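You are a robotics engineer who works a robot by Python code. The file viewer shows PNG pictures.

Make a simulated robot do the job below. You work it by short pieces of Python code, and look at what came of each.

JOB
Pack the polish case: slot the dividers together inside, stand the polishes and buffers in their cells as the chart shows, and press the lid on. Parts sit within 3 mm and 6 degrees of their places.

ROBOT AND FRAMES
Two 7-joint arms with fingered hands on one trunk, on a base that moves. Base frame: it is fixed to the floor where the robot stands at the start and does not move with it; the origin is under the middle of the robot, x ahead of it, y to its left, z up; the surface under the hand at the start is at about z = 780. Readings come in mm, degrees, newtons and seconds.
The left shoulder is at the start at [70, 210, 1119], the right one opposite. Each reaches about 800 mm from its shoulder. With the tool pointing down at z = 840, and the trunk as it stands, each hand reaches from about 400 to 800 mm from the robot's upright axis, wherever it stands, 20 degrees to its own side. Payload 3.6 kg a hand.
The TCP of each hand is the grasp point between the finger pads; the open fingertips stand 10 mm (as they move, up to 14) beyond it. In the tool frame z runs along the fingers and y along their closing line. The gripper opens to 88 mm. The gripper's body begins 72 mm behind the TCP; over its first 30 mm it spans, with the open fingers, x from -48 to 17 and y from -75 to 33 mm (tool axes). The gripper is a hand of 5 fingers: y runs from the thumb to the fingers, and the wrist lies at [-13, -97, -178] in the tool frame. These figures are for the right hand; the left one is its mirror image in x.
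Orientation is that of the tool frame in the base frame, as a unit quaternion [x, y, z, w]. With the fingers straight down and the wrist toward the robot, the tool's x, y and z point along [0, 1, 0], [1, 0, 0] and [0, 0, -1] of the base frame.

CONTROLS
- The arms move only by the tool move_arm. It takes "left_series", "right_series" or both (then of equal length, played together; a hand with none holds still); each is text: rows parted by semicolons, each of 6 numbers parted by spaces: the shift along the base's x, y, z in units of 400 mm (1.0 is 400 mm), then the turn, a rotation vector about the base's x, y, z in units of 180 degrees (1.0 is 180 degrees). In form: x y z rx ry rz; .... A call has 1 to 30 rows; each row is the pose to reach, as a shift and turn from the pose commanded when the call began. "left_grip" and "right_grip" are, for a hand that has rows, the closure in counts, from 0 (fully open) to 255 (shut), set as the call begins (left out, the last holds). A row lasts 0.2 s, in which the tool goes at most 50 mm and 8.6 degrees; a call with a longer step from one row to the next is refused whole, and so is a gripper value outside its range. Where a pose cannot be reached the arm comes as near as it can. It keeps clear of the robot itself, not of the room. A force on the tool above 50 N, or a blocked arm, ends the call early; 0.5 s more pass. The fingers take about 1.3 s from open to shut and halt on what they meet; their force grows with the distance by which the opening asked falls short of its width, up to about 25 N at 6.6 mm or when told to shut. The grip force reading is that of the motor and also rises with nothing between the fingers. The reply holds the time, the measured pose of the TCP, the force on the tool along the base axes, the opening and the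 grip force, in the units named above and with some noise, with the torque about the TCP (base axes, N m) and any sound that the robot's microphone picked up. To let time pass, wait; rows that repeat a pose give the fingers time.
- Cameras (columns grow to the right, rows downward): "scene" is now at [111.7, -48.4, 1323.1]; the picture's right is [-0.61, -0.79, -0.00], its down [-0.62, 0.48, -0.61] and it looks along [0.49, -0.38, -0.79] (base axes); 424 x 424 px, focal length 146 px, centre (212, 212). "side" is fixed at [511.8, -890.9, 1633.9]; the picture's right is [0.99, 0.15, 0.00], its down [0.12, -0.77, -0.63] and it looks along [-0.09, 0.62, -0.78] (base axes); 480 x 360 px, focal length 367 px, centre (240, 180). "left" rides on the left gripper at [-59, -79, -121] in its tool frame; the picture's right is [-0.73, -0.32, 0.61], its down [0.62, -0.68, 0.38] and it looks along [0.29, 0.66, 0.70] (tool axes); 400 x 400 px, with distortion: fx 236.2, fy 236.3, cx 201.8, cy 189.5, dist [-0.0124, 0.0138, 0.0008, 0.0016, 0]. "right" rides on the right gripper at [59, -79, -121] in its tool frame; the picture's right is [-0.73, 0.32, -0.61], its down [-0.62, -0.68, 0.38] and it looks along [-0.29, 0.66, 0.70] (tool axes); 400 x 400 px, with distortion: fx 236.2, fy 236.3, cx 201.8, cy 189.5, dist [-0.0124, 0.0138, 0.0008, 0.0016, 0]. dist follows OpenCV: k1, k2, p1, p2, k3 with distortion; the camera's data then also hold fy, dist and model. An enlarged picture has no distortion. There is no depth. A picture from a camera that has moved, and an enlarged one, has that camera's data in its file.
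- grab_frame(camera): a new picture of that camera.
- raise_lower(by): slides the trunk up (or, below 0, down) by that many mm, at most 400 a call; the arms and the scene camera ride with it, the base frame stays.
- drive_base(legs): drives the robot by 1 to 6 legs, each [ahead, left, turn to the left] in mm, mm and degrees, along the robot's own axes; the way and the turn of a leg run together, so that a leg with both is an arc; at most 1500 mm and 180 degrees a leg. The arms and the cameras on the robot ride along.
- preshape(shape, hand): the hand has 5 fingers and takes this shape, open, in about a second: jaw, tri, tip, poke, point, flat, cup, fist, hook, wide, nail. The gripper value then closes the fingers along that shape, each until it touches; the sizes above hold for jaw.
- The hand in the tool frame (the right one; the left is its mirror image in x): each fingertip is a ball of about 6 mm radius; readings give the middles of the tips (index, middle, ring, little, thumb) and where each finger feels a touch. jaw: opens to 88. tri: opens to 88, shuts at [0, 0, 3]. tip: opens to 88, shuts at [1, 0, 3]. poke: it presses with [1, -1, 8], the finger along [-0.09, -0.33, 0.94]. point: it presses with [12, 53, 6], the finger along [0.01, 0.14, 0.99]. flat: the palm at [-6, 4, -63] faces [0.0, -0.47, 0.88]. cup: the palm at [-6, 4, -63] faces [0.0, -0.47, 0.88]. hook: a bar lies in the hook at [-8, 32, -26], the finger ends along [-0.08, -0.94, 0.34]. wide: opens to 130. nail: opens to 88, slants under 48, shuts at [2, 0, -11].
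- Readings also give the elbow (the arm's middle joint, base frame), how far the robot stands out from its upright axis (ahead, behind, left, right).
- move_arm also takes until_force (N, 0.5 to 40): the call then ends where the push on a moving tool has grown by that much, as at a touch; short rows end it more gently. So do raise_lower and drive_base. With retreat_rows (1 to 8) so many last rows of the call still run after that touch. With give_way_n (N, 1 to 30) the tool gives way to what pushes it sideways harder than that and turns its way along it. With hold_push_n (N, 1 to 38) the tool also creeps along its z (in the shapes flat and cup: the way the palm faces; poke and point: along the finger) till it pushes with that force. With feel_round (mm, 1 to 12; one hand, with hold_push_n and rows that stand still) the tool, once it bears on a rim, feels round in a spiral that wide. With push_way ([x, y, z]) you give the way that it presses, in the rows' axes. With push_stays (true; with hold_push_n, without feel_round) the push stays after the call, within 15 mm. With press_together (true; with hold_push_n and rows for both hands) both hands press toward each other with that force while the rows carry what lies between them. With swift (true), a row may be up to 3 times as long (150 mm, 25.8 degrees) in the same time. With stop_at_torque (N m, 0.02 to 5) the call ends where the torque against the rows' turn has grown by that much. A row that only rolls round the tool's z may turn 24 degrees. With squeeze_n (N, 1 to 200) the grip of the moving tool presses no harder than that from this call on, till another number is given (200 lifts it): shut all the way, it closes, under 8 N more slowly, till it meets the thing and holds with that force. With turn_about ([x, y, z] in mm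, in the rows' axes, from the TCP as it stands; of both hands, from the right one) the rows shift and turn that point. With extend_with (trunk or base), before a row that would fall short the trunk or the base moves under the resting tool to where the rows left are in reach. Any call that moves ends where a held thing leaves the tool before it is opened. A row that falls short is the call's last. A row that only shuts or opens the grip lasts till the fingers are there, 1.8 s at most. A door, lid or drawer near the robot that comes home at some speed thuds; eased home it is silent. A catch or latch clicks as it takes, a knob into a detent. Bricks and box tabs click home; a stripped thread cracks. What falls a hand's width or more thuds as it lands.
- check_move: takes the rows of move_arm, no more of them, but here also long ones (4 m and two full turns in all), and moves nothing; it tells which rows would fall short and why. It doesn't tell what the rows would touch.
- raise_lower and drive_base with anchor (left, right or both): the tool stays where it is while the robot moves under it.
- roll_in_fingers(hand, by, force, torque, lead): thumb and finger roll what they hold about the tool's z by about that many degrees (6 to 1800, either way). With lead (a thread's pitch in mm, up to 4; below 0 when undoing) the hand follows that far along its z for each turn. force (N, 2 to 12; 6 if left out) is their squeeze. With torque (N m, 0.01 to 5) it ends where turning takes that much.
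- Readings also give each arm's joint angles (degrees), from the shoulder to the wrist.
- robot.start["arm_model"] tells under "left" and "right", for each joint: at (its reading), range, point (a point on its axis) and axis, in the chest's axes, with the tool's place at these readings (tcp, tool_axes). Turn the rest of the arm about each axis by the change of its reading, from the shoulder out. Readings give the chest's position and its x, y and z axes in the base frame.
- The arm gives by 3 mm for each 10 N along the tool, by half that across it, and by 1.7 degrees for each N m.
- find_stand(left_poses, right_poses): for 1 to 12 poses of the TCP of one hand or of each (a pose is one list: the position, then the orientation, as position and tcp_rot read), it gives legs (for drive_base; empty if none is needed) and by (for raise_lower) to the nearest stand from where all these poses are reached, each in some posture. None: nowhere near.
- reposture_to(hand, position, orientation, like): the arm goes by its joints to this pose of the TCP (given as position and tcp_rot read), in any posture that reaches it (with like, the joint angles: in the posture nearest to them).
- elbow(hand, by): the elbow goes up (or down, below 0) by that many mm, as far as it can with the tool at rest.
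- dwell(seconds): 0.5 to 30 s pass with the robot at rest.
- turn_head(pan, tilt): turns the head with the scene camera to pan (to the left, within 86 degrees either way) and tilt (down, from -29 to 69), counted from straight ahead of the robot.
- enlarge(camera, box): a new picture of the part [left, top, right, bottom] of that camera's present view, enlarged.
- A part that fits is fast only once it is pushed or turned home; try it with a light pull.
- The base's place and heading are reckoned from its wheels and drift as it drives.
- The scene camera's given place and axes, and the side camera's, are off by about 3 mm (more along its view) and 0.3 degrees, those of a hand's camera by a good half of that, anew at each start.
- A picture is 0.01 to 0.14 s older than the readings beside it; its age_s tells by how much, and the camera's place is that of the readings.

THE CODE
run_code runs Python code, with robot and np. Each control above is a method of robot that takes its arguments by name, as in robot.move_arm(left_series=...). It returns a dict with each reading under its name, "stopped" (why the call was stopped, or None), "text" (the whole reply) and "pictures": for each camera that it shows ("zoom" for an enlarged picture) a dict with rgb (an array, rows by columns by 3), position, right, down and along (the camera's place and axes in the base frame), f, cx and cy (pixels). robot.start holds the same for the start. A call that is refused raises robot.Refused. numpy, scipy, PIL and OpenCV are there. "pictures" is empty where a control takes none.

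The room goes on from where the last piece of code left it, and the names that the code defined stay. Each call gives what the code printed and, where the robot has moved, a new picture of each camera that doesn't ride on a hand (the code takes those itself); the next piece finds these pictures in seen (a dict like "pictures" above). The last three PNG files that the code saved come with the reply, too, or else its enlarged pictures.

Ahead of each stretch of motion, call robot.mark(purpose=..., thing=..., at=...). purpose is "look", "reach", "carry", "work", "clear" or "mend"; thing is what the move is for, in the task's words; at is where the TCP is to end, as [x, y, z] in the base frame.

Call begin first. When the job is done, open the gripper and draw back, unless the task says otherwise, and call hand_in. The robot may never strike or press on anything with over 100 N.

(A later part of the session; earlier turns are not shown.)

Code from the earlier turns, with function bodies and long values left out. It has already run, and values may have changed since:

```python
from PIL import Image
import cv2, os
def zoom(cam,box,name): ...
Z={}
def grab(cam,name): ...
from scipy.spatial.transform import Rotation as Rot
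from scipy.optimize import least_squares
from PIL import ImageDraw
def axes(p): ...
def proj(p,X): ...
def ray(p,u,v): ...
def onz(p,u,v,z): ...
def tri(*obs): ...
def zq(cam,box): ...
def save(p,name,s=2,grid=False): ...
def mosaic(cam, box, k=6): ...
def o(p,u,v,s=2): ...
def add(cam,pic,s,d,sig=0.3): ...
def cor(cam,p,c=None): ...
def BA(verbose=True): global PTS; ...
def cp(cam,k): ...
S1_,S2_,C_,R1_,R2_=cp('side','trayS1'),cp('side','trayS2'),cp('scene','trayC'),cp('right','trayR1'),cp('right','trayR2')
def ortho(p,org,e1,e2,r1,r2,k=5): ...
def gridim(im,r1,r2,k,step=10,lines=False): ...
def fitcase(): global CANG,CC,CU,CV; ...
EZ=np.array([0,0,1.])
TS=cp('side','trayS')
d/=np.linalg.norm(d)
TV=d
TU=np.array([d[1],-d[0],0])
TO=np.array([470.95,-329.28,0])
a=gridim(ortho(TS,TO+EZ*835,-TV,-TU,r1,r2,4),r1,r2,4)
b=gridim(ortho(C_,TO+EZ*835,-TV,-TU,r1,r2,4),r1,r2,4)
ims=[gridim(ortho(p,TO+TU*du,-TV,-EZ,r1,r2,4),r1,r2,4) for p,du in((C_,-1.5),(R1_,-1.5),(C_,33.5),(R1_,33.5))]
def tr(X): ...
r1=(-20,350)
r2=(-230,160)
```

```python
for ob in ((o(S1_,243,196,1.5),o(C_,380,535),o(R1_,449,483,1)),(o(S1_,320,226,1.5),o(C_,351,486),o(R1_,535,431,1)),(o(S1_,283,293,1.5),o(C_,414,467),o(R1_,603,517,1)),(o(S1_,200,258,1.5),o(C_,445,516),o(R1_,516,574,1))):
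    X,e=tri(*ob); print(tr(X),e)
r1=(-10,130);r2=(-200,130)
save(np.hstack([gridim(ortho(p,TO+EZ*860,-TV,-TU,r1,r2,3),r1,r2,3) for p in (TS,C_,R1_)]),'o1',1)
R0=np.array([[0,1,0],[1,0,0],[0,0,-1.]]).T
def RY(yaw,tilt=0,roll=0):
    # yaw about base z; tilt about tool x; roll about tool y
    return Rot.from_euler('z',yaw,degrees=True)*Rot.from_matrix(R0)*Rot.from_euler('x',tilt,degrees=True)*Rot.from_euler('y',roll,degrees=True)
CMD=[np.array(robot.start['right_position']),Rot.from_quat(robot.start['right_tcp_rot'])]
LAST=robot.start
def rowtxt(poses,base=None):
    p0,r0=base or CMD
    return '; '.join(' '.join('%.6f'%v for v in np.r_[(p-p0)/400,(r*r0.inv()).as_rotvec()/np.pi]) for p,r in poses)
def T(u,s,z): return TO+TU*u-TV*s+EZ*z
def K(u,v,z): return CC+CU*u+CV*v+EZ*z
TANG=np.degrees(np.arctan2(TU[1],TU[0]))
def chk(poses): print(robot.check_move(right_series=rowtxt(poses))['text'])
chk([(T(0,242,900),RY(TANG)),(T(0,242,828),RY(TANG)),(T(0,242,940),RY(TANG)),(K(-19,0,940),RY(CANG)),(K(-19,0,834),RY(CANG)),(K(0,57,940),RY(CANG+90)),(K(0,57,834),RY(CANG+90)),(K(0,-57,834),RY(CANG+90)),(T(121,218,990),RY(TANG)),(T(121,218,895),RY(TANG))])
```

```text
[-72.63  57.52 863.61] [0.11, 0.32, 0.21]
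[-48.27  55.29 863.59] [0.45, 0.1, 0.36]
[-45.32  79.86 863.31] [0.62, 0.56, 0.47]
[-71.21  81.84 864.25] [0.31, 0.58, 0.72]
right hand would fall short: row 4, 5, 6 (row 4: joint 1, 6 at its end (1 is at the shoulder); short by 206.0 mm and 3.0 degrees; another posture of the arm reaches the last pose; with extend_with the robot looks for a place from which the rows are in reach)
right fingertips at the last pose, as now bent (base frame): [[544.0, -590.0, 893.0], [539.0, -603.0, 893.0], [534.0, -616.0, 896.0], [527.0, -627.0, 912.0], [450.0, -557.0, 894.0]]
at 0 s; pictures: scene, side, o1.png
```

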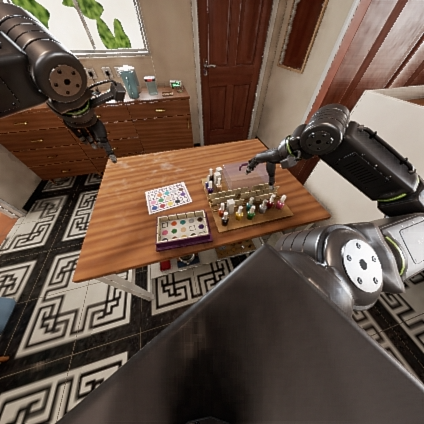

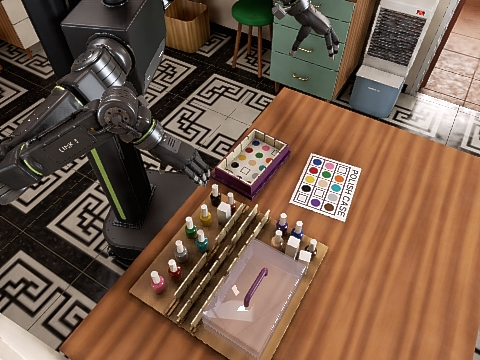

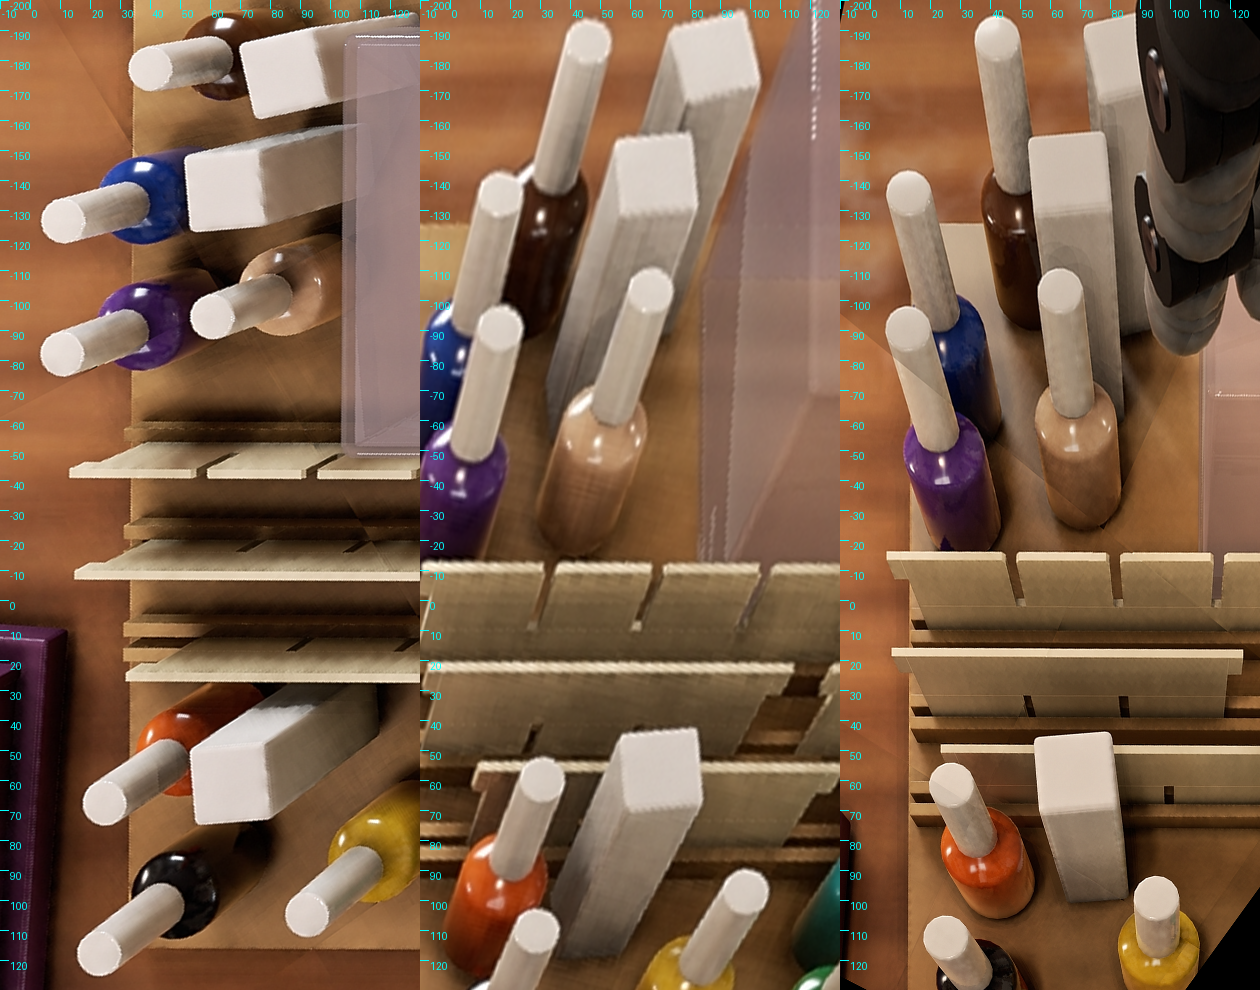

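```python
AM=robot.start['arm_model']
def rodr(a,t):
    K_=np.array([[0,-a[2],a[1]],[a[2],0,-a[0]],[-a[1],a[0],0]]); return np.eye(3)+np.sin(t)*K_+(1-np.cos(t))*K_@K_
def fk(q,side='right',chest=None,jac=False):
    m=AM[side]; R=np.eye(3); t=np.zeros(3); pts=[];axs=[]
    for i in range(7):
        a=np.array(m['axis'][i]); a=a/np.linalg.norm(a); p=np.array(m['point'][i])
        pts.append(R@p+t); axs.append(R@a)
        Ri=rodr(a,np.radians(q[i]-m['at'][i])); t=t+R@(p-Ri@p); R=R@Ri
    ch=np.array(robot.start['chest position']) if chest is None else chest
    P=R@np.array(m['tcp'])+t; Rt=R@np.array(m['tool_axes']).T
    if jac:
        J=np.array([np.r_[np.cross(a,P-p),a*200] for a,p in zip(axs,pts)]).T*np.pi/180
        return P+ch,Rt,J
    return P+ch,Rt,np.array(pts)+ch
def ik(p,r,q0,side='right',chest=None,it=60):
    lo,hi=np.array(AM[side]['range']).T; q=np.array(q0,float); Rm=r.as_matrix(); mid=(lo+hi)/2; half=(hi-lo)/2
    for k in range(it):
        P,Rt,J=fk(q,side,chest,True); e=np.r_[p-P,Rot.from_matrix(Rm@Rt.T).as_rotvec()*200]
        Ji=J.T@np.linalg.inv(J@J.T+0.05*np.eye(6))
        m=np.minimum(q-lo,hi-q); g=-np.sign(q-mid)*np.exp(-m/12)*(8 if k<it-8 else 0)
        dq=Ji@e+(np.eye(7)-np.linalg.pinv(J)@J)@g
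        dq*=min(1,15/np.abs(dq).max()); q=np.clip(q+dq,lo,hi)
    P,Rt,pts=fk(q,side,chest); err=np.linalg.norm(np.r_[p-P,Rot.from_matrix(Rm@Rt.T).as_rotvec()*200])
    return q,err,np.minimum(q-lo,hi-q).min(),pts[3]
tests=dict(L1=(T(0,242,828),RY(TANG)),L1up=(T(0,242,930),RY(TANG)),S4=(T(35,278,828),RY(TANG)),pink=(T(-93,303,858),RY(TANG)),pinkup=(T(-93,303,940),RY(TANG)),black=(T(-115,27,940),RY(TANG)),brown=(T(177,44,858),RY(TANG)),
 cL=(K(-19,0,834),RY(CANG)),cLup=(K(-19,0,920),RY(CANG)),cS1=(K(0,57,834),RY(CANG+90)),cS1u=(K(0,57,920),RY(CANG+90)),cS4=(K(0,-57,834),RY(CANG+90)),blue=(K(-38,76,865),RY(CANG)),blueup=(K(-38,76,950),RY(CANG)),blue45=(K(-38,76,950),RY(CANG+45)),lid=(T(121,218,990),RY(TANG)),lidc=(K(0,0,990),RY(CANG)))
for dz in (0,100,180,260):
    ch=np.array(robot.start['chest position'])+[0,0,dz]; print('dz',dz)
    for n,(p,r) in tests.items():
        best=None
        for q0 in (robot.start['right_joint angles'],[20,50,60,90,0,-30,0],[60,30,90,90,-80,-60,-70]):
            q,err,m,el=ik(p,r,q0,chest=ch)
            print('  %-6s'%n,np.round(q).astype(int),'e%.0f m%.0f'%(err,m),np.round(el).astype(int),end='')
        print()
```

```text
-57 -19] e0 m24 [ 216 -393 1019]  cS1    [ 104  -23  147  106  -57  -63 -153] e110 m0 [ 356 -105 1266]
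  cS1u   [-66 146  34 113  82  -8  16] e2 m0 [ 320 -369 1304]  cS1u   [ 49  48 -63 113  69 -58  -7] e0 m23 [ 249 -422 1084]  cS1u   [ 120  -23  147  116  -66  -65 -147] e125 m0 [ 332 -105 1342]
  cS4    [-66 129  25 114  50  -1  26] e81 m0 [ 267 -440 1279]  cS4    [ 15  57 -38 113  71 -53 -31] e0 m28 [ 139 -458 1050]  cS4    [ 100  -21  146  112  -62  -74 -166] e0 m1 [ 363 -118 1245]
  blue   [-66 147  46 124  48 -79 151] e199 m0 [ 323 -360 1311]  blue   [ -5 -23 -19 115 -47 -81  29] e14 m0 [ 72 -82 939]  blue   [ 129  -23  147  144   48  -47 -128] e524 m0 [ 308 -105 1384]
  blueup [-66 147  55 126  58 -81 140] e114 m0 [ 323 -357 1314]  blueup [  0 -23 -20 123 -54 -81  16] e89 m0 [100 -82 941]  blueup [ 146  -23  147  144   17  -32 -114] e434 m0 [ 252 -105 1444]
  blue45 [-66 147  47 129  39 -54 104] e34 m0 [ 323 -359 1311]  blue45 [ 77  43 -96 129  38 -74  76] e0 m7 [ 309 -396 1161]  blue45 [ 140  -23  147  144  -21  -53 -135] e319 m0 [ 273 -105 1425]
  lid    [-35  99  17  85  80 -39  32] e0 m31 [ 126 -512 1251]  lid    [ 13  77  -9  85  63 -59  23] e0 m22 [ 115 -508 1155]  lid    [104   9 115  85 -67 -55 -85] e0 m26 [ 363 -284 1280]
  lidc   [-60 147  47 133  59 -76 131] e3 m0 [ 313 -359 1335]  lidc   [ 10 -23  -7 134 -53 -81  -5] e144 m0 [148 -87 947]  lidc   [114 -23 140 144 -26 -45 -71] e296 m0 [ 344 -108 1315]
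dz 180
  L1     [-25  62  -2  85  40 -28  36] e0 m41 [  37 -482 1157]  L1     [-12  28  32  85  36 -52 -10] e0 m29 [  40 -368 1036]  L1     [  64    8  122   85  -22  -65 -103] e0 m16 [ 332 -278 1152]
  L1up   [-38  59  27 101  48 -46  25] e0 m28 [   0 -479 1166]  L1up   [-25  45  31 101  44 -58  11] e0 m23 [   4 -438 1102]  L1up   [  91   14  128  101  -41  -63 -117] e0 m18 [ 362 -309 1287]
  S4     [-11  67 -16  71  60 -22  21] e0 m55 [  73 -489 1168]  S4     [ -5  34  30  71  42 -50 -16] e0 m31 [  75 -395 1052]  S4     [ 60  15 118  71 -25 -61 -96] e0 m20 [ 314 -315 1143]
  pink   [-40  34  39  97  52 -45  -6] e0 m26 [ -70 -398 1099]  pink   [-32  26  45  97  49 -54 -16] e0 m27 [ -52 -363 1061]  pink   [  78   29  137   97  -36  -72 -132] e0 m9 [ 318 -377 1225]
  pinkup [-43  34  50 109  54 -58  -3] e0 m23 [ -80 -403 1111]  pinkup [-42  33  51 109  54 -59  -4] e0 m22 [ -77 -398 1104]  pinkup [ 109   39  131  109  -53  -62 -144] e0 m16 [ 290 -419 1354]
  black  [-64 125   8 137   9 -64 139] e0 m2 [ 244 -459 1352]  black  [-22  14  11 137   4 -81  24] e7 m0 [ -13 -292 1014]  black  [ 100  -23  147  137   -9  -64 -125] e14 m0 [ 358 -105 1324]
  brown  [-66 145  12  68  27 -12 136] e231 m0 [ 315 -380 1378]  brown  [ 33  16  14  53   4 -52   2] e0 m29 [ 253 -305 1070]  brown  [ 65  -4 102  53 -45 -37 -53] e0 m19 [ 347 -217 1165]
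  cL     [-66 147  30 122  27 -75 163] e265 m0 [ 322 -365 1384]  cL     [-11  -6 -14 108 -31 -70  41] e0 m11 [  42 -173  994]  cL     [ 105  -23  147  144   60  -52 -137] e500 m0 [ 355 -105 1349]
  cLup   [-66 147  35 127  37 -74 153] e154 m0 [ 323 -363 1386]  cLup   [-10 -16 -10 122 -35 -80  25] e0 m1 [  49 -120 1005]  cLup   [ 117  -23  147  144   34  -45 -129] e390 m0 [ 337 -105 1410]
  cS1    [-66 147  31 103 -30 -12 119] e237 m0 [ 322 -365 1385]  cS1    [ 21  31 -43  91  56 -54 -33] e0 m27 [ 187 -351 1051]  cS1    [  89  -23  147   92  -53  -59 -155] e74 m0 [ 358 -105 1270]
  cS1u   [-66 147  33 107  17  -6  76] e120 m0 [ 323 -364 1386]  cS1u   [ 33  41 -53 104  61 -57 -18] e0 m24 [ 219 -395 1103]  cS1u   [ 105  -23  147  107  -58  -63 -153] e112 m0 [ 355 -105 1351]
  cS4    [-66 127  32 111 -14  -5  83] e230 m0 [ 261 -445 1358]  cS4    [  8  47 -35 100  68 -50 -43] e0 m31 [ 125 -423 1083]  cS4    [  84  -21  142  100  -53  -74 -165] e0 m2 [ 359 -119 1246]
  blue   [-66 147  40 121  38 -78 160] e286 m0 [ 323 -362 1388]  blue   [ -6 -14 -21 104 -41 -76  44] e0 m5 [  69 -125 1003]  blue   [110 -23 147 144 -32  30   9] e700 m0 [ 349 -105 1376]
  blueup [-66 147  47 124  48 -80 150] e194 m0 [ 323 -359 1391]  blueup [ -5 -23 -19 116 -47 -81  28] e18 m0 [  73  -82 1019]  blueup [ 131  -23  147  144   46  -46 -128] e516 m0 [ 305 -105 1469]
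  blue45 [-66 147  38 125  22 -53 119] e126 m0 [ 323 -362 1387]  blue45 [ 11  18 -34 122   8 -81  23] e19 m0 [ 149 -289 1012]  blue45 [ 124  -23  147  144   -3  -58 -145] e359 m0 [ 323 -105 1439]
  lid    [-52 113   6  80  84 -14  46] e0 m14 [ 185 -491 1352]  lid    [  9  59   3  80  49 -60  14] e0 m21 [ 122 -475 1150]  lid    [ 90   9 115  80 -53 -56 -87] e0 m25 [ 368 -286 1286]
  lidc   [-66 147  41 128  46 -74 141] e61 m0 [ 323 -361 1388]  lidc   [ -1 -23  -5 128 -40 -81   9] e46 m0 [  93  -88 1017]  lidc   [ 130  -23  147  144   16  -36 -123] e330 m0 [ 305 -105 1468]
dz 260
  L1     [-10  53 -16  66  43 -19  26] e0 m56 [  66 -451 1186]  L1     [ -5  24  31  66  38 -40 -23] e0 m41 [  73 -349 1104]  L1     [ 46   8 115  66  -9 -56 -94] e0 m25 [ 276 -279 1160]
  L1up   [-30  65   3  89  41 -30  38] e0 m36 [  32 -488 1252]  L1up   [-14  30  31  89  37 -55  -5] e0 m26 [  31 -379 1124]  L1up   [  69    9  124   89  -26  -66 -107] e0 m15 [ 344 -284 1260]
  S4     [  6  55 -31  48  82 -14  -8] e0 m46 [ 113 -454 1195]  S4     [  5  31  28  48  47 -37 -33] e0 m44 [ 117 -382 1127]  S4     [ 43  18 112  48 -12 -50 -88] e0 m31 [ 254 -332 1164]
  pink   [-38  42  21  81  56 -25  -4] e0 m28 [ -44 -422 1186]  pink   [-24  22  42  81  50 -45 -29] e0 m36 [ -21 -344 1117]  pink   [  47   13  125   81  -10  -74 -107] e0 m7 [ 273 -305 1167]
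  pinkup [-40  34  39  97  52 -45  -6] e0 m26 [ -70 -398 1179]  pinkup [-32  26  45  97  49 -54 -16] e0 m27 [ -53 -364 1142]  pinkup [  79   30  137   97  -36  -72 -132] e0 m9 [ 318 -379 1309]
  black  [-16  58 -27 124   1 -66  79] e0 m15 [  48 -465 1207]  black  [-24   7  11 124  -1 -66  19] e0 m15 [ -29 -252 1090]  black  [  84  -23  147  124    0  -63 -124] e9 m0 [ 355 -105 1327]
  brown  [-66 145  13  68   3 -17 161] e345 m0 [ 315 -380 1458]  brown  [ 47  18  21  11  -2 -24  -4] e2 m9 [ 301 -313 1203]  brown  [ 54  14 102  11 -69 -19 -21] e2 m9 [ 301 -313 1203]
  cL     [-66 147  26 119  20 -78 172] e373 m0 [ 322 -367 1463]  cL     [ -8  -1 -17  91 -33 -59  54] e0 m22 [  54 -196 1072]  cL     [  80  -23  147  104   37  -39 -143] e258 m0 [ 350 -105 1307]
  cLup   [-66 147  30 122  28 -75 163] e257 m0 [ 322 -365 1464]  cLup   [-11  -6 -14 109 -32 -71  40] e0 m10 [  41 -170 1075]  cLup   [ 105  -23  147  144   58  -51 -136] e487 m0 [ 355 -105 1432]
  cS1    [-66 147  23  99 -53 -23 144] e336 m0 [ 321 -368 1462]  cS1    [ 17  21 -37  73  56 -49 -50] e0 m32 [ 176 -305 1106]  cS1    [  73  -23  146   73  -50  -55 -153] e13 m0 [ 340 -106 1273]
  cS1u   [-66 147  31 104 -28 -11 117] e230 m0 [ 322 -365 1465]  cS1u   [ 21  32 -44  92  56 -55 -32] e0 m26 [ 189 -355 1134]  cS1u   [  90  -23  147   93  -53  -60 -155] e77 m0 [ 359 -105 1356]
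  cS4    [-66 147  11 101 -71 -30 156] e286 m0 [ 319 -373 1459]  cS4    [  7  37 -34  83  69 -46 -58] e0 m35 [ 125 -382 1129]  cS4    [  68  -19  136   83  -46  -71 -160] e0 m4 [ 337 -129 1250]
  blue   [-66 147  35 119  30 -80 170] e382 m0 [ 323 -363 1466]  blue   [ -3  -7 -25  89 -38 -68  58] e0 m13 [  83 -161 1075]  blue   [100 -23 147 144 -54  47  27] e751 m0 [ 358 -105 1404]
  blueup [-66 147  40 121  39 -78 160] e280 m0 [ 323 -362 1468]  blueup [ -6 -15 -21 105 -41 -77  43] e0 m4 [  69 -122 1084]  blueup [111 -23 147 144 -31  29   6] e694 m0 [ 348 -105 1459]
  blue45 [-66 147  32 121   9 -55 131] e229 m0 [ 323 -364 1465]  blue45 [ -1   6 -24 111   0 -70   8] e0 m11 [  89 -233 1072]  blue45 [ 107  -23  147  135    3  -58 -150] e358 m0 [ 352 -105 1443]
  lid    [-66 119  13  72  38  -4  99] e87 m0 [ 221 -476 1416]  lid    [ 12  41  15  70  36 -58  -1] e0 m23 [ 144 -418 1164]  lid    [ 74  10 112  70 -40 -55 -83] e0 m26 [ 353 -289 1287]
  lidc   [-66 147  34 123  36 -71 151] e158 m0 [ 323 -364 1466]  lidc   [ -7 -14  -9 118 -33 -79  26] e0 m2 [  64 -130 1082]  lidc   [ 116  -23  147  144   36  -42 -130] e395 m0 [ 340 -105 1484]
at 0 s; pictures: none, as the robot has not moved
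```

```python
import time
t0=time.time()
sel=['L1','L1up','S4','pink','pinkup','black','brown','cL','cLup','cS1','cS1u','cS4','blue','blueup','lid','lidc']
tests['S4f']=(T(35,278,828),RY(TANG)); 
def evalstand(bx,by,h,dz,pr=False):
    Rb=Rot.from_euler('z',h,degrees=True); ch=np.array([4,1.8,1118.4+dz]); ms=[]
    for n in sel:
        p,r=tests[n]; pl=Rb.inv().apply(p-np.array([bx,by,0])); q,err,m,el=ik(pl,Rb.inv()*r,[0,45,0,90,40,-50,0],chest=ch,it=30)
        ms.append(m-err)
        if pr: print('  %-6s'%n,np.round(q).astype(int),'e%.0f m%.0f'%(err,m),np.round(el).astype(int))
    return np.array(ms)
for dl in (0,120,200,280):
  for back in (0,60):
    for h in (0,-22):
      out=[]
      for dz in (80,160,230):
        b=np.array([-1.9,-3.7,0])+TV*dl-TU*back
        ms=evalstand(b[0],b[1],h,dz); out.append('%5.0f %-6s'%(ms.min(),sel[ms.argmin()]))
      print(dl,back,h,out)
print(time.time()-t0)
```

```text
0 0 0 [' -160 lidc  ', '  -69 lidc  ', '   -2 lidc  ']
0 0 -22 [' -132 lidc  ', '  -55 lidc  ', '  -36 brown ']
0 60 0 [' -288 lidc  ', '  -61 lidc  ', '  -39 brown ']
0 60 -22 [' -109 lidc  ', '  -53 brown ', '  -86 brown ']
120 0 0 [' -122 blueup', '  -98 lidc  ', '  -34 lidc  ']
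120 0 -22 [' -128 cLup  ', ' -117 lidc  ', '  -50 brown ']
120 60 0 [' -217 blueup', '  -40 cLup  ', '  -65 S4    ']
120 60 -22 [' -101 cLup  ', '  -72 lidc  ', ' -100 brown ']
200 0 0 ['  -86 blueup', '  -47 blueup', '  -60 S4    ']
200 0 -22 [' -209 blueup', '  -52 S4    ', '  -95 S4    ']
200 60 0 ['  -66 blue  ', '  -77 S4    ', ' -121 S4    ']
200 60 -22 ['  -96 blueup', '  -96 S4    ', ' -138 S4    ']
280 0 0 ['  -62 blueup', '  -83 S4    ', ' -123 S4    ']
280 0 -22 ['  -73 S4    ', ' -108 S4    ', ' -150 S4    ']
280 60 0 ['  -80 S4    ', ' -129 S4    ', ' -178 S4    ']
280 60 -22 [' -113 S4    ', ' -149 S4    ', ' -189 S4    ']
10.461763143539429
at 0 s; pictures: none, as the robot has not moved
```

```python
poses=[list(map(float,np.r_[tests[n][0],tests[n][1].as_quat()])) for n in ['L1','S4','pink','pinkup','brown','cL','cLup','cS1','cS4','blue','lid','lidc']]
print(robot.find_stand(right_poses=poses)['text'])
save(zq('side',[40,0,340,300]),'o1',2)
save(zq('scene',[0,150,280,424]),'o2',2)
```

```text
legs: []
by: 0.0
at 0 s; pictures: scene, side, o1.png, o2.png
```

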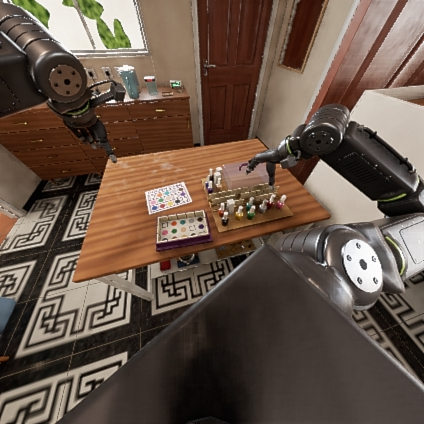

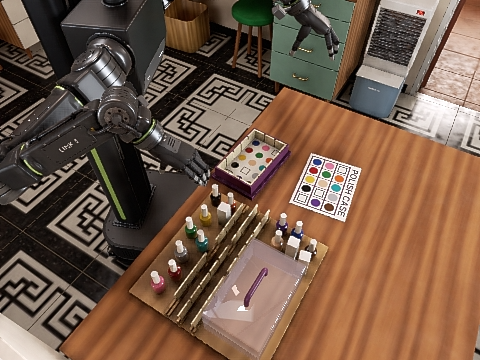

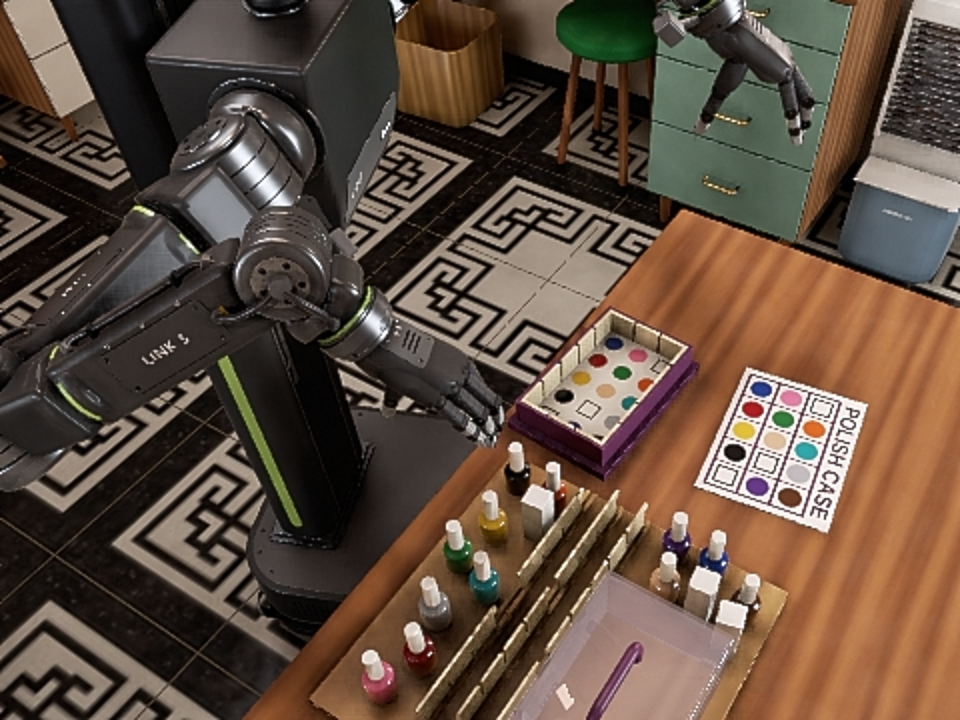

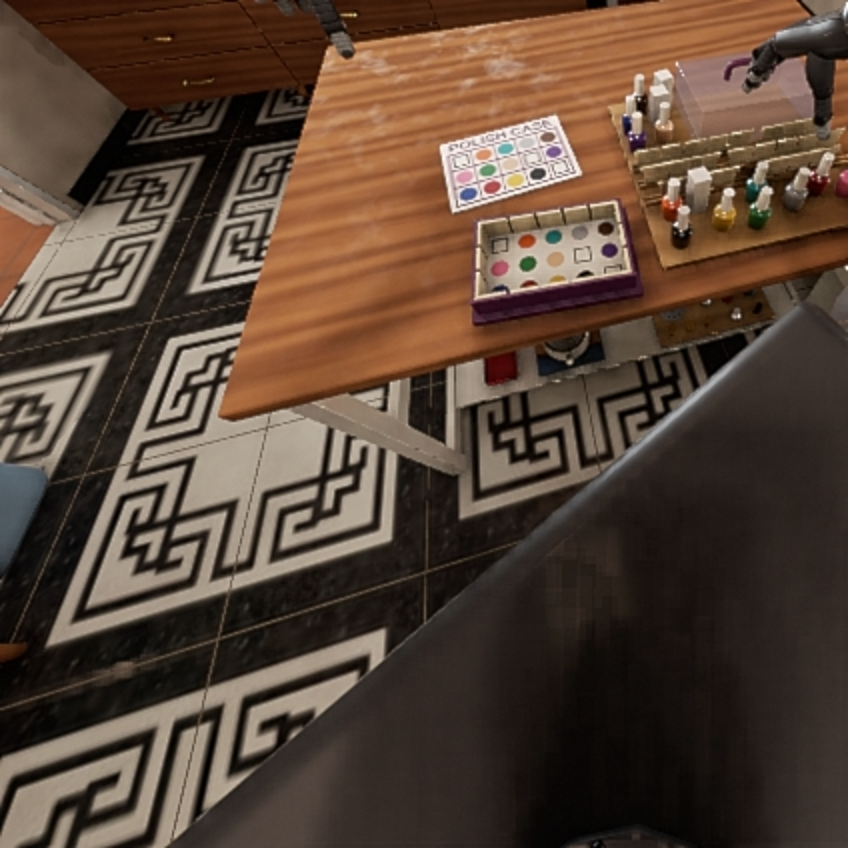

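```python
lo_,hi_=np.array(AM['right']['range']).T
def family(p,r,ch,side='right',seeds=((40,45,-50,100,50,-55,0),)):
    # walk the self-motion from a seed, ignoring limits; returns q list
    Rm=r.as_matrix()
    def conv(q,n):
        for k in range(n):
            P,Rt,J=fk(q,side,ch,True); e=np.r_[p-P,Rot.from_matrix(Rm@Rt.T).as_rotvec()*200]
            if np.linalg.norm(e)<0.5: return q,J,True
            dq=J.T@np.linalg.solve(J@J.T+0.02*np.eye(6),e); q=q+dq*min(1,20/np.abs(dq).max())
        return q,J,False
    q,J,ok=conv(np.array(seeds[0],float),40)
    if not ok: return []
    out=[q]
    for sg in (1,-1):
        qq=q.copy(); JJ=J; prev=None
        for k in range(16):
            n=np.linalg.svd(JJ)[2][-1]
            n=n*sg*np.sign(n[0]+1e-9) if prev is None else n*np.sign(n@prev)
            prev=n; qq,JJ,ok=conv(qq+n*14,6)
            if not ok: break
            out.append(qq)
    return out
def bestq(p,r,ch):
    b=(-99,None,None)
    for q in family(p,r,ch):
        el=fk(q,'right',ch)[2][3]-ch
        m=min(np.minimum(q-lo_,hi_-q).min(),(max(-el[1]-230,el[0]-220))/3,(85-q[1])*1.5)
        if m>b[0]: b=(m,q,el+ch)
    return b
def evalstand(bx,by,h,dz,pr=False):
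    Rb=Rot.from_euler('z',h,degrees=True); ch=np.array([4,1.8,1118.4+dz]); ms=[]
    for n in sel:
        p,r=tests[n]; pl=Rb.inv().apply(p-np.array([bx,by,0])); m,q,el=bestq(pl,Rb.inv()*r,ch)
        ms.append(m)
        if pr and q is not None: print('  %-6s'%n,np.round(q).astype(int),'m%.0f'%(m),np.round(el).astype(int))
    return np.array(ms)
t0=time.time()
for dl in (0,80,160):
  for back in (0,-50):
    for h in (0,20):
      out=[]
      for dz in (0,80,160):
        b=np.array([-1.9,-3.7,0])+TV*dl-TU*back
        ms=evalstand(b[0],b[1],h,dz); out.append('%5.0f %-6s'%(ms.min(),sel[ms.argmin()]))
      print(dl,back,h,out)
for dz in (0,100,180):
    print(dz); evalstand(-1.9,-3.7,0,dz,True)
print(time.time()-t0)
```

```text
0 0 0 ['  -70 pinkup', '  -60 pinkup', '  -43 pinkup']
0 0 20 ['  -84 L1up  ', '  -77 pink  ', '  -75 pinkup']
0 -50 0 ['  -83 pinkup', '  -71 pinkup', '  -50 pinkup']
0 -50 20 ['  -92 black ', '  -70 L1up  ', '  -50 lid   ']
80 0 0 ['  -67 pinkup', '  -59 pinkup', '  -41 pinkup']
80 0 20 ['  -99 black ', '  -79 black ', '  -50 black ']
80 -50 0 ['  -81 pinkup', '  -67 pinkup', '  -47 pinkup']
80 -50 20 ['  -99 black ', '  -78 black ', '  -55 S4    ']
160 0 0 ['  -63 black ', '  -55 black ', '  -99 S4    ']
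160 0 20 ['  -99 black ', '  -78 black ', '  -99 S4    ']
160 -50 0 ['  -80 black ', '  -67 black ', '  -43 black ']
160 -50 20 ['  -91 black ', '  -72 black ', '  -63 pink  ']
0
  L1     [ 64 105 -92 108  58 -32  48] m-30 [  26 -511 1140]
  L1up   [ 82 110 -87 112  72 -52  32] m-38 [  -6 -505 1132]
  S4     [ 68 101 -93  95  72 -30  31] m-24 [  44 -513 1129]
  pink   [ 47 125 -88 117  68 -15  39] m-60 [ -39 -475 1222]
  pinkup [ 64 132 -82 119 -91  36 197] m-70 [ -90 -455 1203]
  black  [ 97  93 -97 152  53 -85  83] m-12 [  87 -514 1118]
  brown  [  93   60 -110   77   64  -47   55] m34 [ 249 -459 1118]
  cL     [ 114   24 -140  132   51  -73  144] m7 [ 343 -313 1218]
  cLup   [ 129   29 -135  136   66  -73  134] m8 [ 302 -336 1278]
  cS1    [ 67  52 -82 114  74 -49  -2] m30 [ 269 -430 1040]
  cS1u   [ 84  54 -86 117  86 -53   0] m27 [ 276 -437 1098]
  cS4    [ 26  65 -37 123  79 -60 -21] m21 [ 156 -478  999]
  blue   [ 118   10 -133  123   66  -72  143] m9 [ 350 -240 1246]
  blueup [ 137   10 -133  125   83  -64  134] m14 [ 295 -236 1329]
  lid    [ 33  80 -14  85  67 -73  20] m8 [ 129 -507 1083]
  lidc   [ 140   33 -133  133   79  -71  120] m10 [ 260 -354 1313]
100
  L1     [ 46  94 -91  98  30 -20  78] m-13 [  78 -515 1212]
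  L1up   [ 64 105 -92 108  58 -32  47] m-30 [  25 -510 1241]
  S4     [ 39  90 -82  85  56 -15  50] m-8 [  93 -514 1200]
  pink   [ 28 110 -89 108 -26 -13 136] m-38 [  36 -504 1290]
  pinkup [ 44 123 -89 116  56 -12  51] m-56 [ -26 -481 1320]
  black  [-10  85 -17 147  27 -77  90] m-3 [  93 -511 1180]
  brown  [  75   55 -102   68   56  -38   59] m43 [ 263 -442 1161]
  cL     [  93   25 -139  121   36  -77  145] m4 [ 359 -317 1212]
  cLup   [ 112   23 -141  131   49  -73  146] m6 [ 348 -310 1307]
  cS1    [ 58  48 -87 104  68 -38  -7] m40 [ 266 -414 1100]
  cS1u   [ 66  51 -83 113  73 -48  -3] m31 [ 268 -429 1134]
  cS4    [ 26  63 -53 113  74 -45 -28] m31 [ 159 -469 1082]
  blue   [ 103    5 -140  115   54  -71  151] m7 [ 376 -215 1267]
  blueup [ 116    9 -134  123   64  -71  144] m10 [ 356 -236 1335]
  lid    [ 12  75  -5  85  61 -61  22] m15 [ 118 -502 1144]
  lidc   [ 124   28 -139  133   60  -70  135] m8 [ 315 -334 1360]
180
  L1     [-23  50  11  85  42 -37  18] m43 [  23 -445 1110]
  L1up   [ 50  97 -92 101  37 -22  70] m-17 [  67 -515 1302]
  S4     [-13  50  11  71  53 -37   1] m44 [  58 -444 1103]
  pink   [ 19  97 -87  97 -44 -19 155] m-18 [  71 -515 1307]
  pinkup [ 28 111 -89 109 -26 -13 135] m-38 [  35 -504 1371]
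  black  [ -8  74 -30 137  12 -73  87] m7 [  82 -497 1197]
  brown  [ 61  47 -93  53  53 -31  56] m50 [ 274 -410 1186]
  cL     [  81   20 -141  108   29  -73  148] m6 [ 359 -296 1233]
  cLup   [  94   25 -138  122   37  -78  145] m3 [ 359 -319 1297]
  cS1    [ 53  42 -92  91  68 -28 -13] m53 [ 268 -390 1148]
  cS1u   [ 59  48 -87 104  68 -39  -6] m40 [ 266 -415 1182]
  cS4    [ 23  56 -58 100  74 -37 -37] m44 [ 163 -447 1129]
  blue   [  86    7 -138  104   43  -74  148] m7 [ 377 -227 1257]
  blueup [ 104    5 -140  116   54  -71  150] m7 [ 375 -216 1351]
  lid    [ 10  69  -9  80  57 -53  21] m24 [ 120 -491 1190]
  lidc   [ 106   30 -136  127   46  -76  138] m5 [ 344 -341 1354]
19.722073316574097
at 0 s; pictures: none, as the robot has not moved
```

```python
def bestq(p,r,ch,q3min=-147):
    b=(-99,None,None)
    for sd in ((40,45,-50,100,50,-55,0),(-10,45,10,85,45,-40,10)):
      for q in family(p,r,ch,seeds=(sd,)):
        if q[2]<q3min or q[1]>85: continue
        el=fk(q,'right',ch)[2][3]-ch
        m=min(np.minimum(q-lo_,hi_-q).min(),(max(-el[1]-230,el[0]-220))/2,(85-q[1])*1.5)
        if m>b[0]: b=(m,q,el+ch)
    return b
sel=['L1up','S4','pinkup','black','brown','cL','cLup','cS1u','cS4','lid','lidc']
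tests['black']=(T(-115,27,940),RY(TANG+30))
t0=time.time()
for dl in (0,100,170,240):
  for back in (0,50):
    for h in (-20,0,20):
      out=[]
      for dz in (60,130,200):
        b=np.array([-1.9,-3.7,0])+TV*dl-TU*back
        ms=evalstand(b[0],b[1],h,dz); out.append('%5.0f %-6s'%(ms.min(),sel[ms.argmin()]))
      print(dl,back,h,out)
print(time.time()-t0)
```

```text
0 0 -20 ['   11 cL    ', '   11 cLup  ', '  -99 brown ']
0 0 0 ['   -1 black ', '    5 black ', '    5 lidc  ']
0 0 20 ['  -12 cLup  ', '  -10 lidc  ', '   -5 lidc  ']
0 50 -20 ['  -99 brown ', '  -99 brown ', '  -99 brown ']
0 50 0 ['    9 black ', '    9 cL    ', '  -99 brown ']
0 50 20 ['   -6 lidc  ', '   -3 lidc  ', '    3 lidc  ']
100 0 -20 ['   11 cL    ', '  -99 brown ', '  -99 S4    ']
100 0 0 ['   -2 cLup  ', '    1 cLup  ', '    4 cLup  ']
100 0 20 ['  -15 lidc  ', '  -10 lidc  ', '   -2 lidc  ']
100 50 -20 ['  -99 brown ', '  -99 S4    ', '  -99 S4    ']
100 50 0 ['    6 cLup  ', '    7 cLup  ', '  -99 S4    ']
100 50 20 ['  -10 lidc  ', '   -4 lidc  ', '  -99 S4    ']
170 0 -20 ['    9 cLup  ', '  -99 S4    ', '  -99 S4    ']
170 0 0 ['  -10 lidc  ', '   -2 lidc  ', '  -99 S4    ']
170 0 20 ['  -13 lidc  ', '  -99 S4    ', '  -99 S4    ']
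170 50 -20 ['  -99 S4    ', '  -99 S4    ', '  -99 S4    ']
170 50 0 ['  -99 S4    ', '  -99 S4    ', '  -99 S4    ']
170 50 20 ['  -99 S4    ', '  -99 S4    ', '  -99 S4    ']
240 0 -20 ['  -99 S4    ', '  -99 S4    ', '  -99 S4    ']
240 0 0 ['  -99 S4    ', '  -99 S4    ', '  -99 S4    ']
240 0 20 ['  -99 S4    ', '  -99 S4    ', '  -99 L1up  ']
240 50 -20 ['  -99 S4    ', '  -99 L1up  ', '  -99 L1up  ']
240 50 0 ['  -99 S4    ', '  -99 S4    ', '  -99 L1up  ']
240 50 20 ['  -99 L1up  ', '  -99 L1up  ', '  -99 L1up  ']
45.85893535614014
at 0 s; pictures: none, as the robot has not moved
```

```python
def bestq(p,r,ch,q3min=-100):
    b=(-99,None,None)
    for sd in ((40,45,-50,100,50,-55,0),(-10,25,0,85,0,-50,30)):
      for q in family(p,r,ch,seeds=(sd,)):
        if q[2]<q3min or q[1]>85: continue
        el=fk(q,'right',ch)[2][3]-ch
        m=min(np.minimum(q-lo_,hi_-q).min(),(max(-el[1]-170,el[0]-200))/2,(85-q[1])*1.5)
        if m>b[0]: b=(m,q,el+ch)
    return b
def show(p,r,dz,b=(-1.9,-3.7),h=0):
    Rb=Rot.from_euler('z',h,degrees=True); ch=np.array([4,1.8,1118.4+dz])
    m,q,el=bestq(Rb.inv().apply(p-np.array([b[0],b[1],0])),Rb.inv()*r,ch)
    return 'none' if q is None else 'm%3.0f %s %s'%(m,np.round(q).astype(int),np.round(el).astype(int))
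print(RY(0,20,0).as_matrix()[:,2],RY(0,0,20).as_matrix()[:,2])
for h,dz in ((0,280),(-20,280),(-20,200),(-35,200),(-35,120)):
    print('h',h,'dz',dz)
    for n,p,r in (('cL',K(-19,0,834),RY(CANG)),('cLup',K(-19,0,900),RY(CANG)),('cLup r15',K(-19,0,900),RY(CANG,0,15)),('lidc',K(0,0,990),RY(CANG)),('lidc t+',K(0,0,990),RY(CANG,20)),('lidc t-',K(0,0,990),RY(CANG,-20)),('L1',T(0,242,828),RY(TANG)),('S4',T(35,278,828),RY(TANG)),('lid',T(121,218,895),RY(TANG)),('cS1',K(0,57,834),RY(CANG+90))):
        print('  %-9s'%n,show(p,r,dz,h=h))
```

```text
[-0.34  0.   -0.94] [ 0.    0.34 -0.94]
h 0 dz 280
  cL        m 21 [ -5   6 -25  87 -30 -60  64] [  73 -225 1091]
  cLup      m 12 [ -8   4 -22 102 -28 -69  54] [  58 -217 1091]
  cLup r15  m 26 [-14   5 -15 105 -17 -55  53] [  27 -224 1095]
  lidc      m -0 [ -6  -6 -13 115 -29 -80  35] [  68 -167 1093]
  lidc t+   m  6 [ 65  43 -99 108  46 -75 103] [ 292 -394 1292]
  lidc t-   m 16 [-13   2 -24 114 -48 -65  56] [  30 -207 1094]
  L1        m 58 [ -8  46  -9  60  49 -20   9] [  72 -424 1181]
  S4        m 37 [ 33  57 -96  39  52   8  62] [ 172 -449 1238]
  lid       m 41 [ 20  42  -7  43  50 -33  -7] [ 177 -408 1192]
  cS1       m 54 [ 43  31 -90  68  85 -20 -39] [ 260 -340 1195]
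h -20 dz 280
  cL        m 19 [ 18   5 -61  70 -19 -62  75] [ 179 -207 1110]
  cLup      m 11 [ 10   2 -47  87 -22 -70  59] [ 144 -198 1099]
  cLup r15  m 25 [  4   6 -41  91 -14 -56  59] [ 116 -220 1094]
  lidc      m -1 [  9  -3 -39  99 -23 -82  44] [ 144 -171 1102]
  lidc t+   m  6 [ 66  16 -98  90  49 -75  89] [ 346 -266 1272]
  lidc t-   m 12 [  4   3 -48 101 -42 -69  60] [ 115 -200 1094]
  L1        m 43 [ 28  36 -49  45  52 -19   8] [ 213 -371 1180]
  S4        none
  lid       none
  cS1       m 24 [ 46   1 -91  39 102 -32 -67] [ 293 -185 1185]
h -20 dz 200
  cL        m  9 [  8   1 -45  89 -23 -72  55] [ 136 -192 1018]
  cLup      m -0 [  6  -3 -39 101 -25 -81  44] [ 125 -171 1018]
  cLup r15  m 11 [  1   1 -34 106 -13 -70  47] [ 103 -195 1013]
  lidc      m-11 [ 67  19 -95 109  29 -92  99] [ 347 -280 1201]
  lidc t+   m  2 [ 78  18 -99  99  60 -79  93] [ 365 -276 1253]
  lidc t-   m  1 [  6   0 -46 113 -39 -80  48] [ 126 -185 1017]
  L1        m 51 [ 29  51 -53  70  42 -30  30] [ 190 -429 1142]
  S4        m 51 [ 54  49 -94  53  73 -15  22] [ 251 -420 1188]
  lid       m 40 [ 48  32 -43  42  49 -40   4] [ 289 -351 1154]
  cS1       m 36 [ 52  13 -90  66  82 -36 -39] [ 314 -246 1133]
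h -35 dz 200
  cL        m 10 [ 45  -1 -97  76   8 -71  88] [ 287 -174 1101]
  cLup      m  1 [ 55   1 -99  89  18 -80  91] [ 322 -184 1140]
  cLup r15  m 15 [  55    9 -100   94   15  -66  101] [ 322 -227 1140]
  lidc      m -3 [ 70   1 -98  96  32 -84  93] [ 359 -185 1210]
  lidc t+   m  2 [ 75  -1 -97  83  59 -79  81] [ 367 -171 1239]
  lidc t-   m -1 [ 23  -2 -66 101 -28 -82  58] [ 201 -169 1042]
  L1        m 51 [ 56  32 -89  53  56 -24  28] [ 300 -343 1163]
  S4        m 18 [ 51  15 -46  20  64 -30 -24] [ 320 -267 1146]
  lid       none
  cS1       m 12 [ 51 -11 -88  42  90 -44 -60] [ 302 -120 1134]
h -35 dz 120
  cL        m -0 [ 56   2 -98  91  19 -81  91] [ 326 -186 1065]
  cLup      m -6 [ 68   2 -99  99  29 -87  95] [ 354 -187 1118]
  cLup r15  m  7 [ 65  10 -97 105  24 -74 101] [ 348 -234 1104]
  lidc      m -4 [  87    1 -100  102   48  -85   98] [ 378 -183 1217]
  lidc t+   m  3 [ 90  -1 -99  88  74 -78  83] [ 378 -173 1236]
  lidc t-   m -9 [ 20 -11 -57 109 -31 -89  41] [ 186 -124  965]
  L1        m 48 [ 65  41 -93  71  54 -33  37] [ 298 -386 1131]
  S4        m 51 [ 65  34 -90  53  73 -30  14] [ 316 -356 1126]
  lid       m 19 [ 67   8 -47  21  50 -45  -7] [ 361 -231 1136]
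  cS1       m 20 [ 60  -3 -90  62  86 -47 -41] [ 335 -160 1086]
at 0 s; pictures: none, as the robot has not moved
```

```python
def rep(r,full=False):
    global LAST
    LAST=r
    R=Rot.from_quat(r['right_tcp_rot']); e=(R*CMD[1].inv()).as_rotvec()*180/np.pi
    print('t',r['clock'],'stop',r['stopped'],'pos',r['right_position'],'err',np.array(r['right_position'])-CMD[0],e,'F',r['right_ft_force'],'M',r['right_torque'],'w',r['right_gripper_width'],'g',r['right_grasp_force'],'q',np.round(r['right_joint angles']).astype(int))
    for l in r['text'].split('\n'):
        if full or not any(l.startswith(k) for k in ('clock','left_','right_position','right_tcp','right_ft','right_torque','right_gri','right_gra','right_shape','right_fingertips','right_joint','right_elbow','trunk','robot x','stands','chest','head')): print('   ',l)
robot.mark(purpose='reach',thing='first long divider',at=[float(v) for v in T(0,242,828)])
r=robot.raise_lower(by=270,anchor='right'); rep(r)
r=robot.preshape(shape='tri',hand='right'); rep(r,True)
```

```text
t 4.5 stop None pos [312.8, -397.9, 1019.2] err [ 0.2  0.2 -0.5] [0. 0. 0.] F [-0.5, 0.4, -0.3] M [-0.02, -0.01, 0.0] w 87.6 g 0.0 q [-60  54  30 129  39 -42  25]
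t 5.4 stop None pos [312.9, -398.0, 1019.5] err [ 0.3  0.1 -0.2] [0. 0. 0.] F [0.0, 0.2, 0.1] M [0.01, 0.0, -0.03] w 86.1 g 0.1 q [-60  54  30 129  39 -42  25]
    clock: 5.4
    left_position: [566.3, -55.6, 1389.5]
    left_tcp_rot: [0.707, 0.708, 0.0, -0.001]
    left_ft_force: [-0.2, -0.3, -0.8]
    left_torque: [-0.03, 0.01, -0.01]
    left_gripper_width: 87.7
    left_grasp_force: 0.1
    left_shape: jaw
    left_fingertips: [[-5.1, 48.9, 1.4], [8.8, 50.0, 2.7], [22.4, 49.7, 0.0], [35.7, 47.6, -16.3], [-0.6, -50.0, 0.9]]
    left_joint angles: [119.3, 7.5, -96.6, 77.4, 84.1, -80.9, 70.8]
    left_elbow: [340.7, 221.6, 1535.7]
    right_position: [312.9, -398.0, 1019.5]
    right_tcp_rot: [0.707, 0.707, 0.0, -0.002]
    right_ft_force: [0.0, 0.2, 0.1]
    right_torque: [0.01, 0.0, -0.03]
    right_gripper_width: 86.1
    right_grasp_force: 0.1
    right_shape: tri
    right_fingertips: [[6.6, 48.8, 1.2], [-7.4, 50.3, 3.1], [-20.7, -5.9, -43.6], [-30.2, -7.5, -47.1], [-0.1, -49.5, 1.1]]
    right_joint angles: [-59.6, 54.4, 30.4, 129.2, 39.1, -42.0, 25.3]
    right_elbow: [-61.3, -467.8, 1283.8]
    trunk travel left (down, up): [-925.0, 15.0]
    robot x, y, heading: [-1.9, -3.7, 0.1]
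    stands out: [630.0, 267.0, 284.0, 544.0]
    chest position: [2.1, -3.1, 1386.6]
    chest axes: [[1.0, 0.0, -0.0018], [0.0, 1.0, 0.0016], [0.0018, -0.0016, 1.0]]
    head pan, tilt: [-37.9, 51.9]
at 5 s; pictures: scene, side
```

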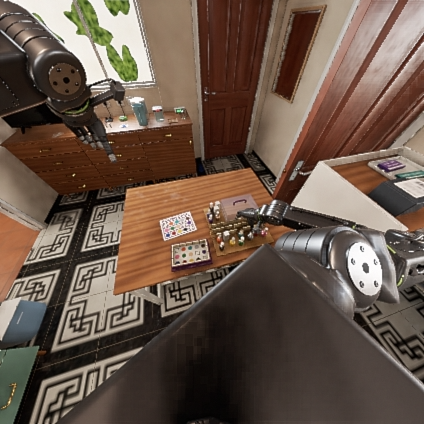

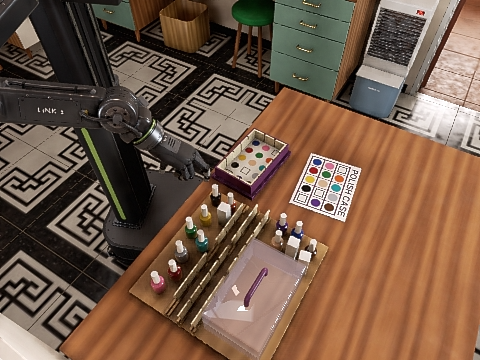

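```python
def path(wps,v=190,w=38,blend=25,start=None,minrows=2):
    # smooth rows through waypoints [(p,R),...]; v mm/s, w deg/s
    P=[start or tuple(CMD)]+list(wps); r0=P[0][1]
    X=np.array([np.r_[p,(r*r0.inv()).as_rotvec()*180/np.pi*v/w] for p,r in P])
    pts=[X[0]]
    for i in range(1,len(X)-1):
        a,b,c=X[i-1],X[i],X[i+1]; la,lc=np.linalg.norm(b-a),np.linalg.norm(c-b)
        if la<1e-6 or lc<1e-6: continue
        bl=blend[i-1] if hasattr(blend,'__len__') else blend
        d1=min(bl,la*(0.5 if i>1 else 0.9)); d2=min(bl,lc*(0.5 if i<len(X)-2 else 0.9))
        A_=b+(a-b)*d1/la; B_=b+(c-b)*d2/lc
        for t in np.linspace(0,1,9): pts.append((1-t)**2*A_+2*t*(1-t)*b+t*t*B_)
    pts.append(X[-1]); pts=np.array(pts); D=np.diff(pts,axis=0)
    s=np.r_[0,np.cumsum(np.maximum(np.linalg.norm(D[:,:3],axis=1),np.linalg.norm(D[:,3:],axis=1))+1e-9)]
    n=minrows
    while True:
        k=np.arange(n)+0.5; ramp=min(3.,n/2); wv=np.minimum(1,np.minimum(k,n-k)/ramp); st=wv/wv.sum()*s[-1]
        if st.max()<=v*0.2: break
        n+=1
    ss=np.cumsum(st); Y=np.array([np.interp(ss,s,pts[:,j]) for j in range(6)]).T
    return [(y[:3],Rot.from_rotvec(y[3:]*w/v*np.pi/180)*r0) for y in Y]
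def cnt(w): return int(round(np.clip(255*(1-w/88),0,255)))
def run(poses,grip=None,full=False,**kw):
    r=None
    for i in range(0,len(poses),30):
        part=poses[i:i+30]; a=dict(right_series=rowtxt(part),**kw)
        if grip is not None and i==0: a['right_grip']=int(grip)
        r=robot.move_arm(**a)
        if r['stopped'] or 'hold_push_n' in kw or 'give_way_n' in kw:
            CMD[0]=np.array(r['right_position']); CMD[1]=Rot.from_quat(r['right_tcp_rot'])
            rep(r,full); return r
        CMD[0],CMD[1]=part[-1][0].copy(),part[-1][1]
    rep(r,full); return r
def go(wps,grip=None,v=190,w=38,blend=25,hold=0,**kw):
    ps=path(wps,v,w,blend); return run(ps+[ps[-1]]*hold,grip,**kw)
def ok(wps,**k):
    ps=path(wps,**k); t=robot.check_move(right_series=rowtxt(ps[:30]))['text'].split('\n')[0]; print(len(ps),t); return 'fall short' not in t
RA=-22.82
wp=[(T(-0.4,242,890),RY(RA))]
ok(wp+[(T(-0.4,242,828),RY(RA)),(T(0,242,920),RY(RA)),(K(19,0,920),RY(CANG)),(K(19,0,834),RY(CANG))])
r=go(wp,grip=cnt(18))
print(r['right_fingertips'])
Z['h1']=mosaic('right',[0,0,400,400],k=3); save(Z['h1'],'h1',1)
uv=proj(robot.start['pictures']['side'],T(0,242,930))[0]; Z['h1s']=mosaic('side',[uv[0]-100,uv[1]-80,uv[0]+60,uv[1]+40]); save(Z['h1s'],'h1s',1)
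sc=robot.grab_frame(camera='scene')['pictures']['scene']; uv=proj(sc,T(-20,242,930))[0]; Z['h1c']=mosaic('scene',[uv[0]-35,uv[1]-35,uv[0]+35,uv[1]+35]); save(Z['h1c'],'h1c',2)
```

```text
25 every row is in reach
t 7.8 stop None pos [377.9, -553.7, 888.8] err [ 0.63 -1.29 -1.2 ] [-0.13  0.19 -0.02] F [0.1, 0.6, -0.9] M [0.02, -0.02, -0.03] w 18.0 g 0.0 q [-20  51   4  80  42 -31  20]
    right joints allow a turn about the tool's z of: [140.0, -10.0]
[[7.0, 13.3, 2.6], [-6.9, 14.5, 2.9], [-21.1, -5.6, -46.1], [-30.3, -7.0, -51.9], [-0.1, -16.0, 2.6]]
at 8 s; pictures: scene, side, h1.png, h1s.png, h1c.png
```

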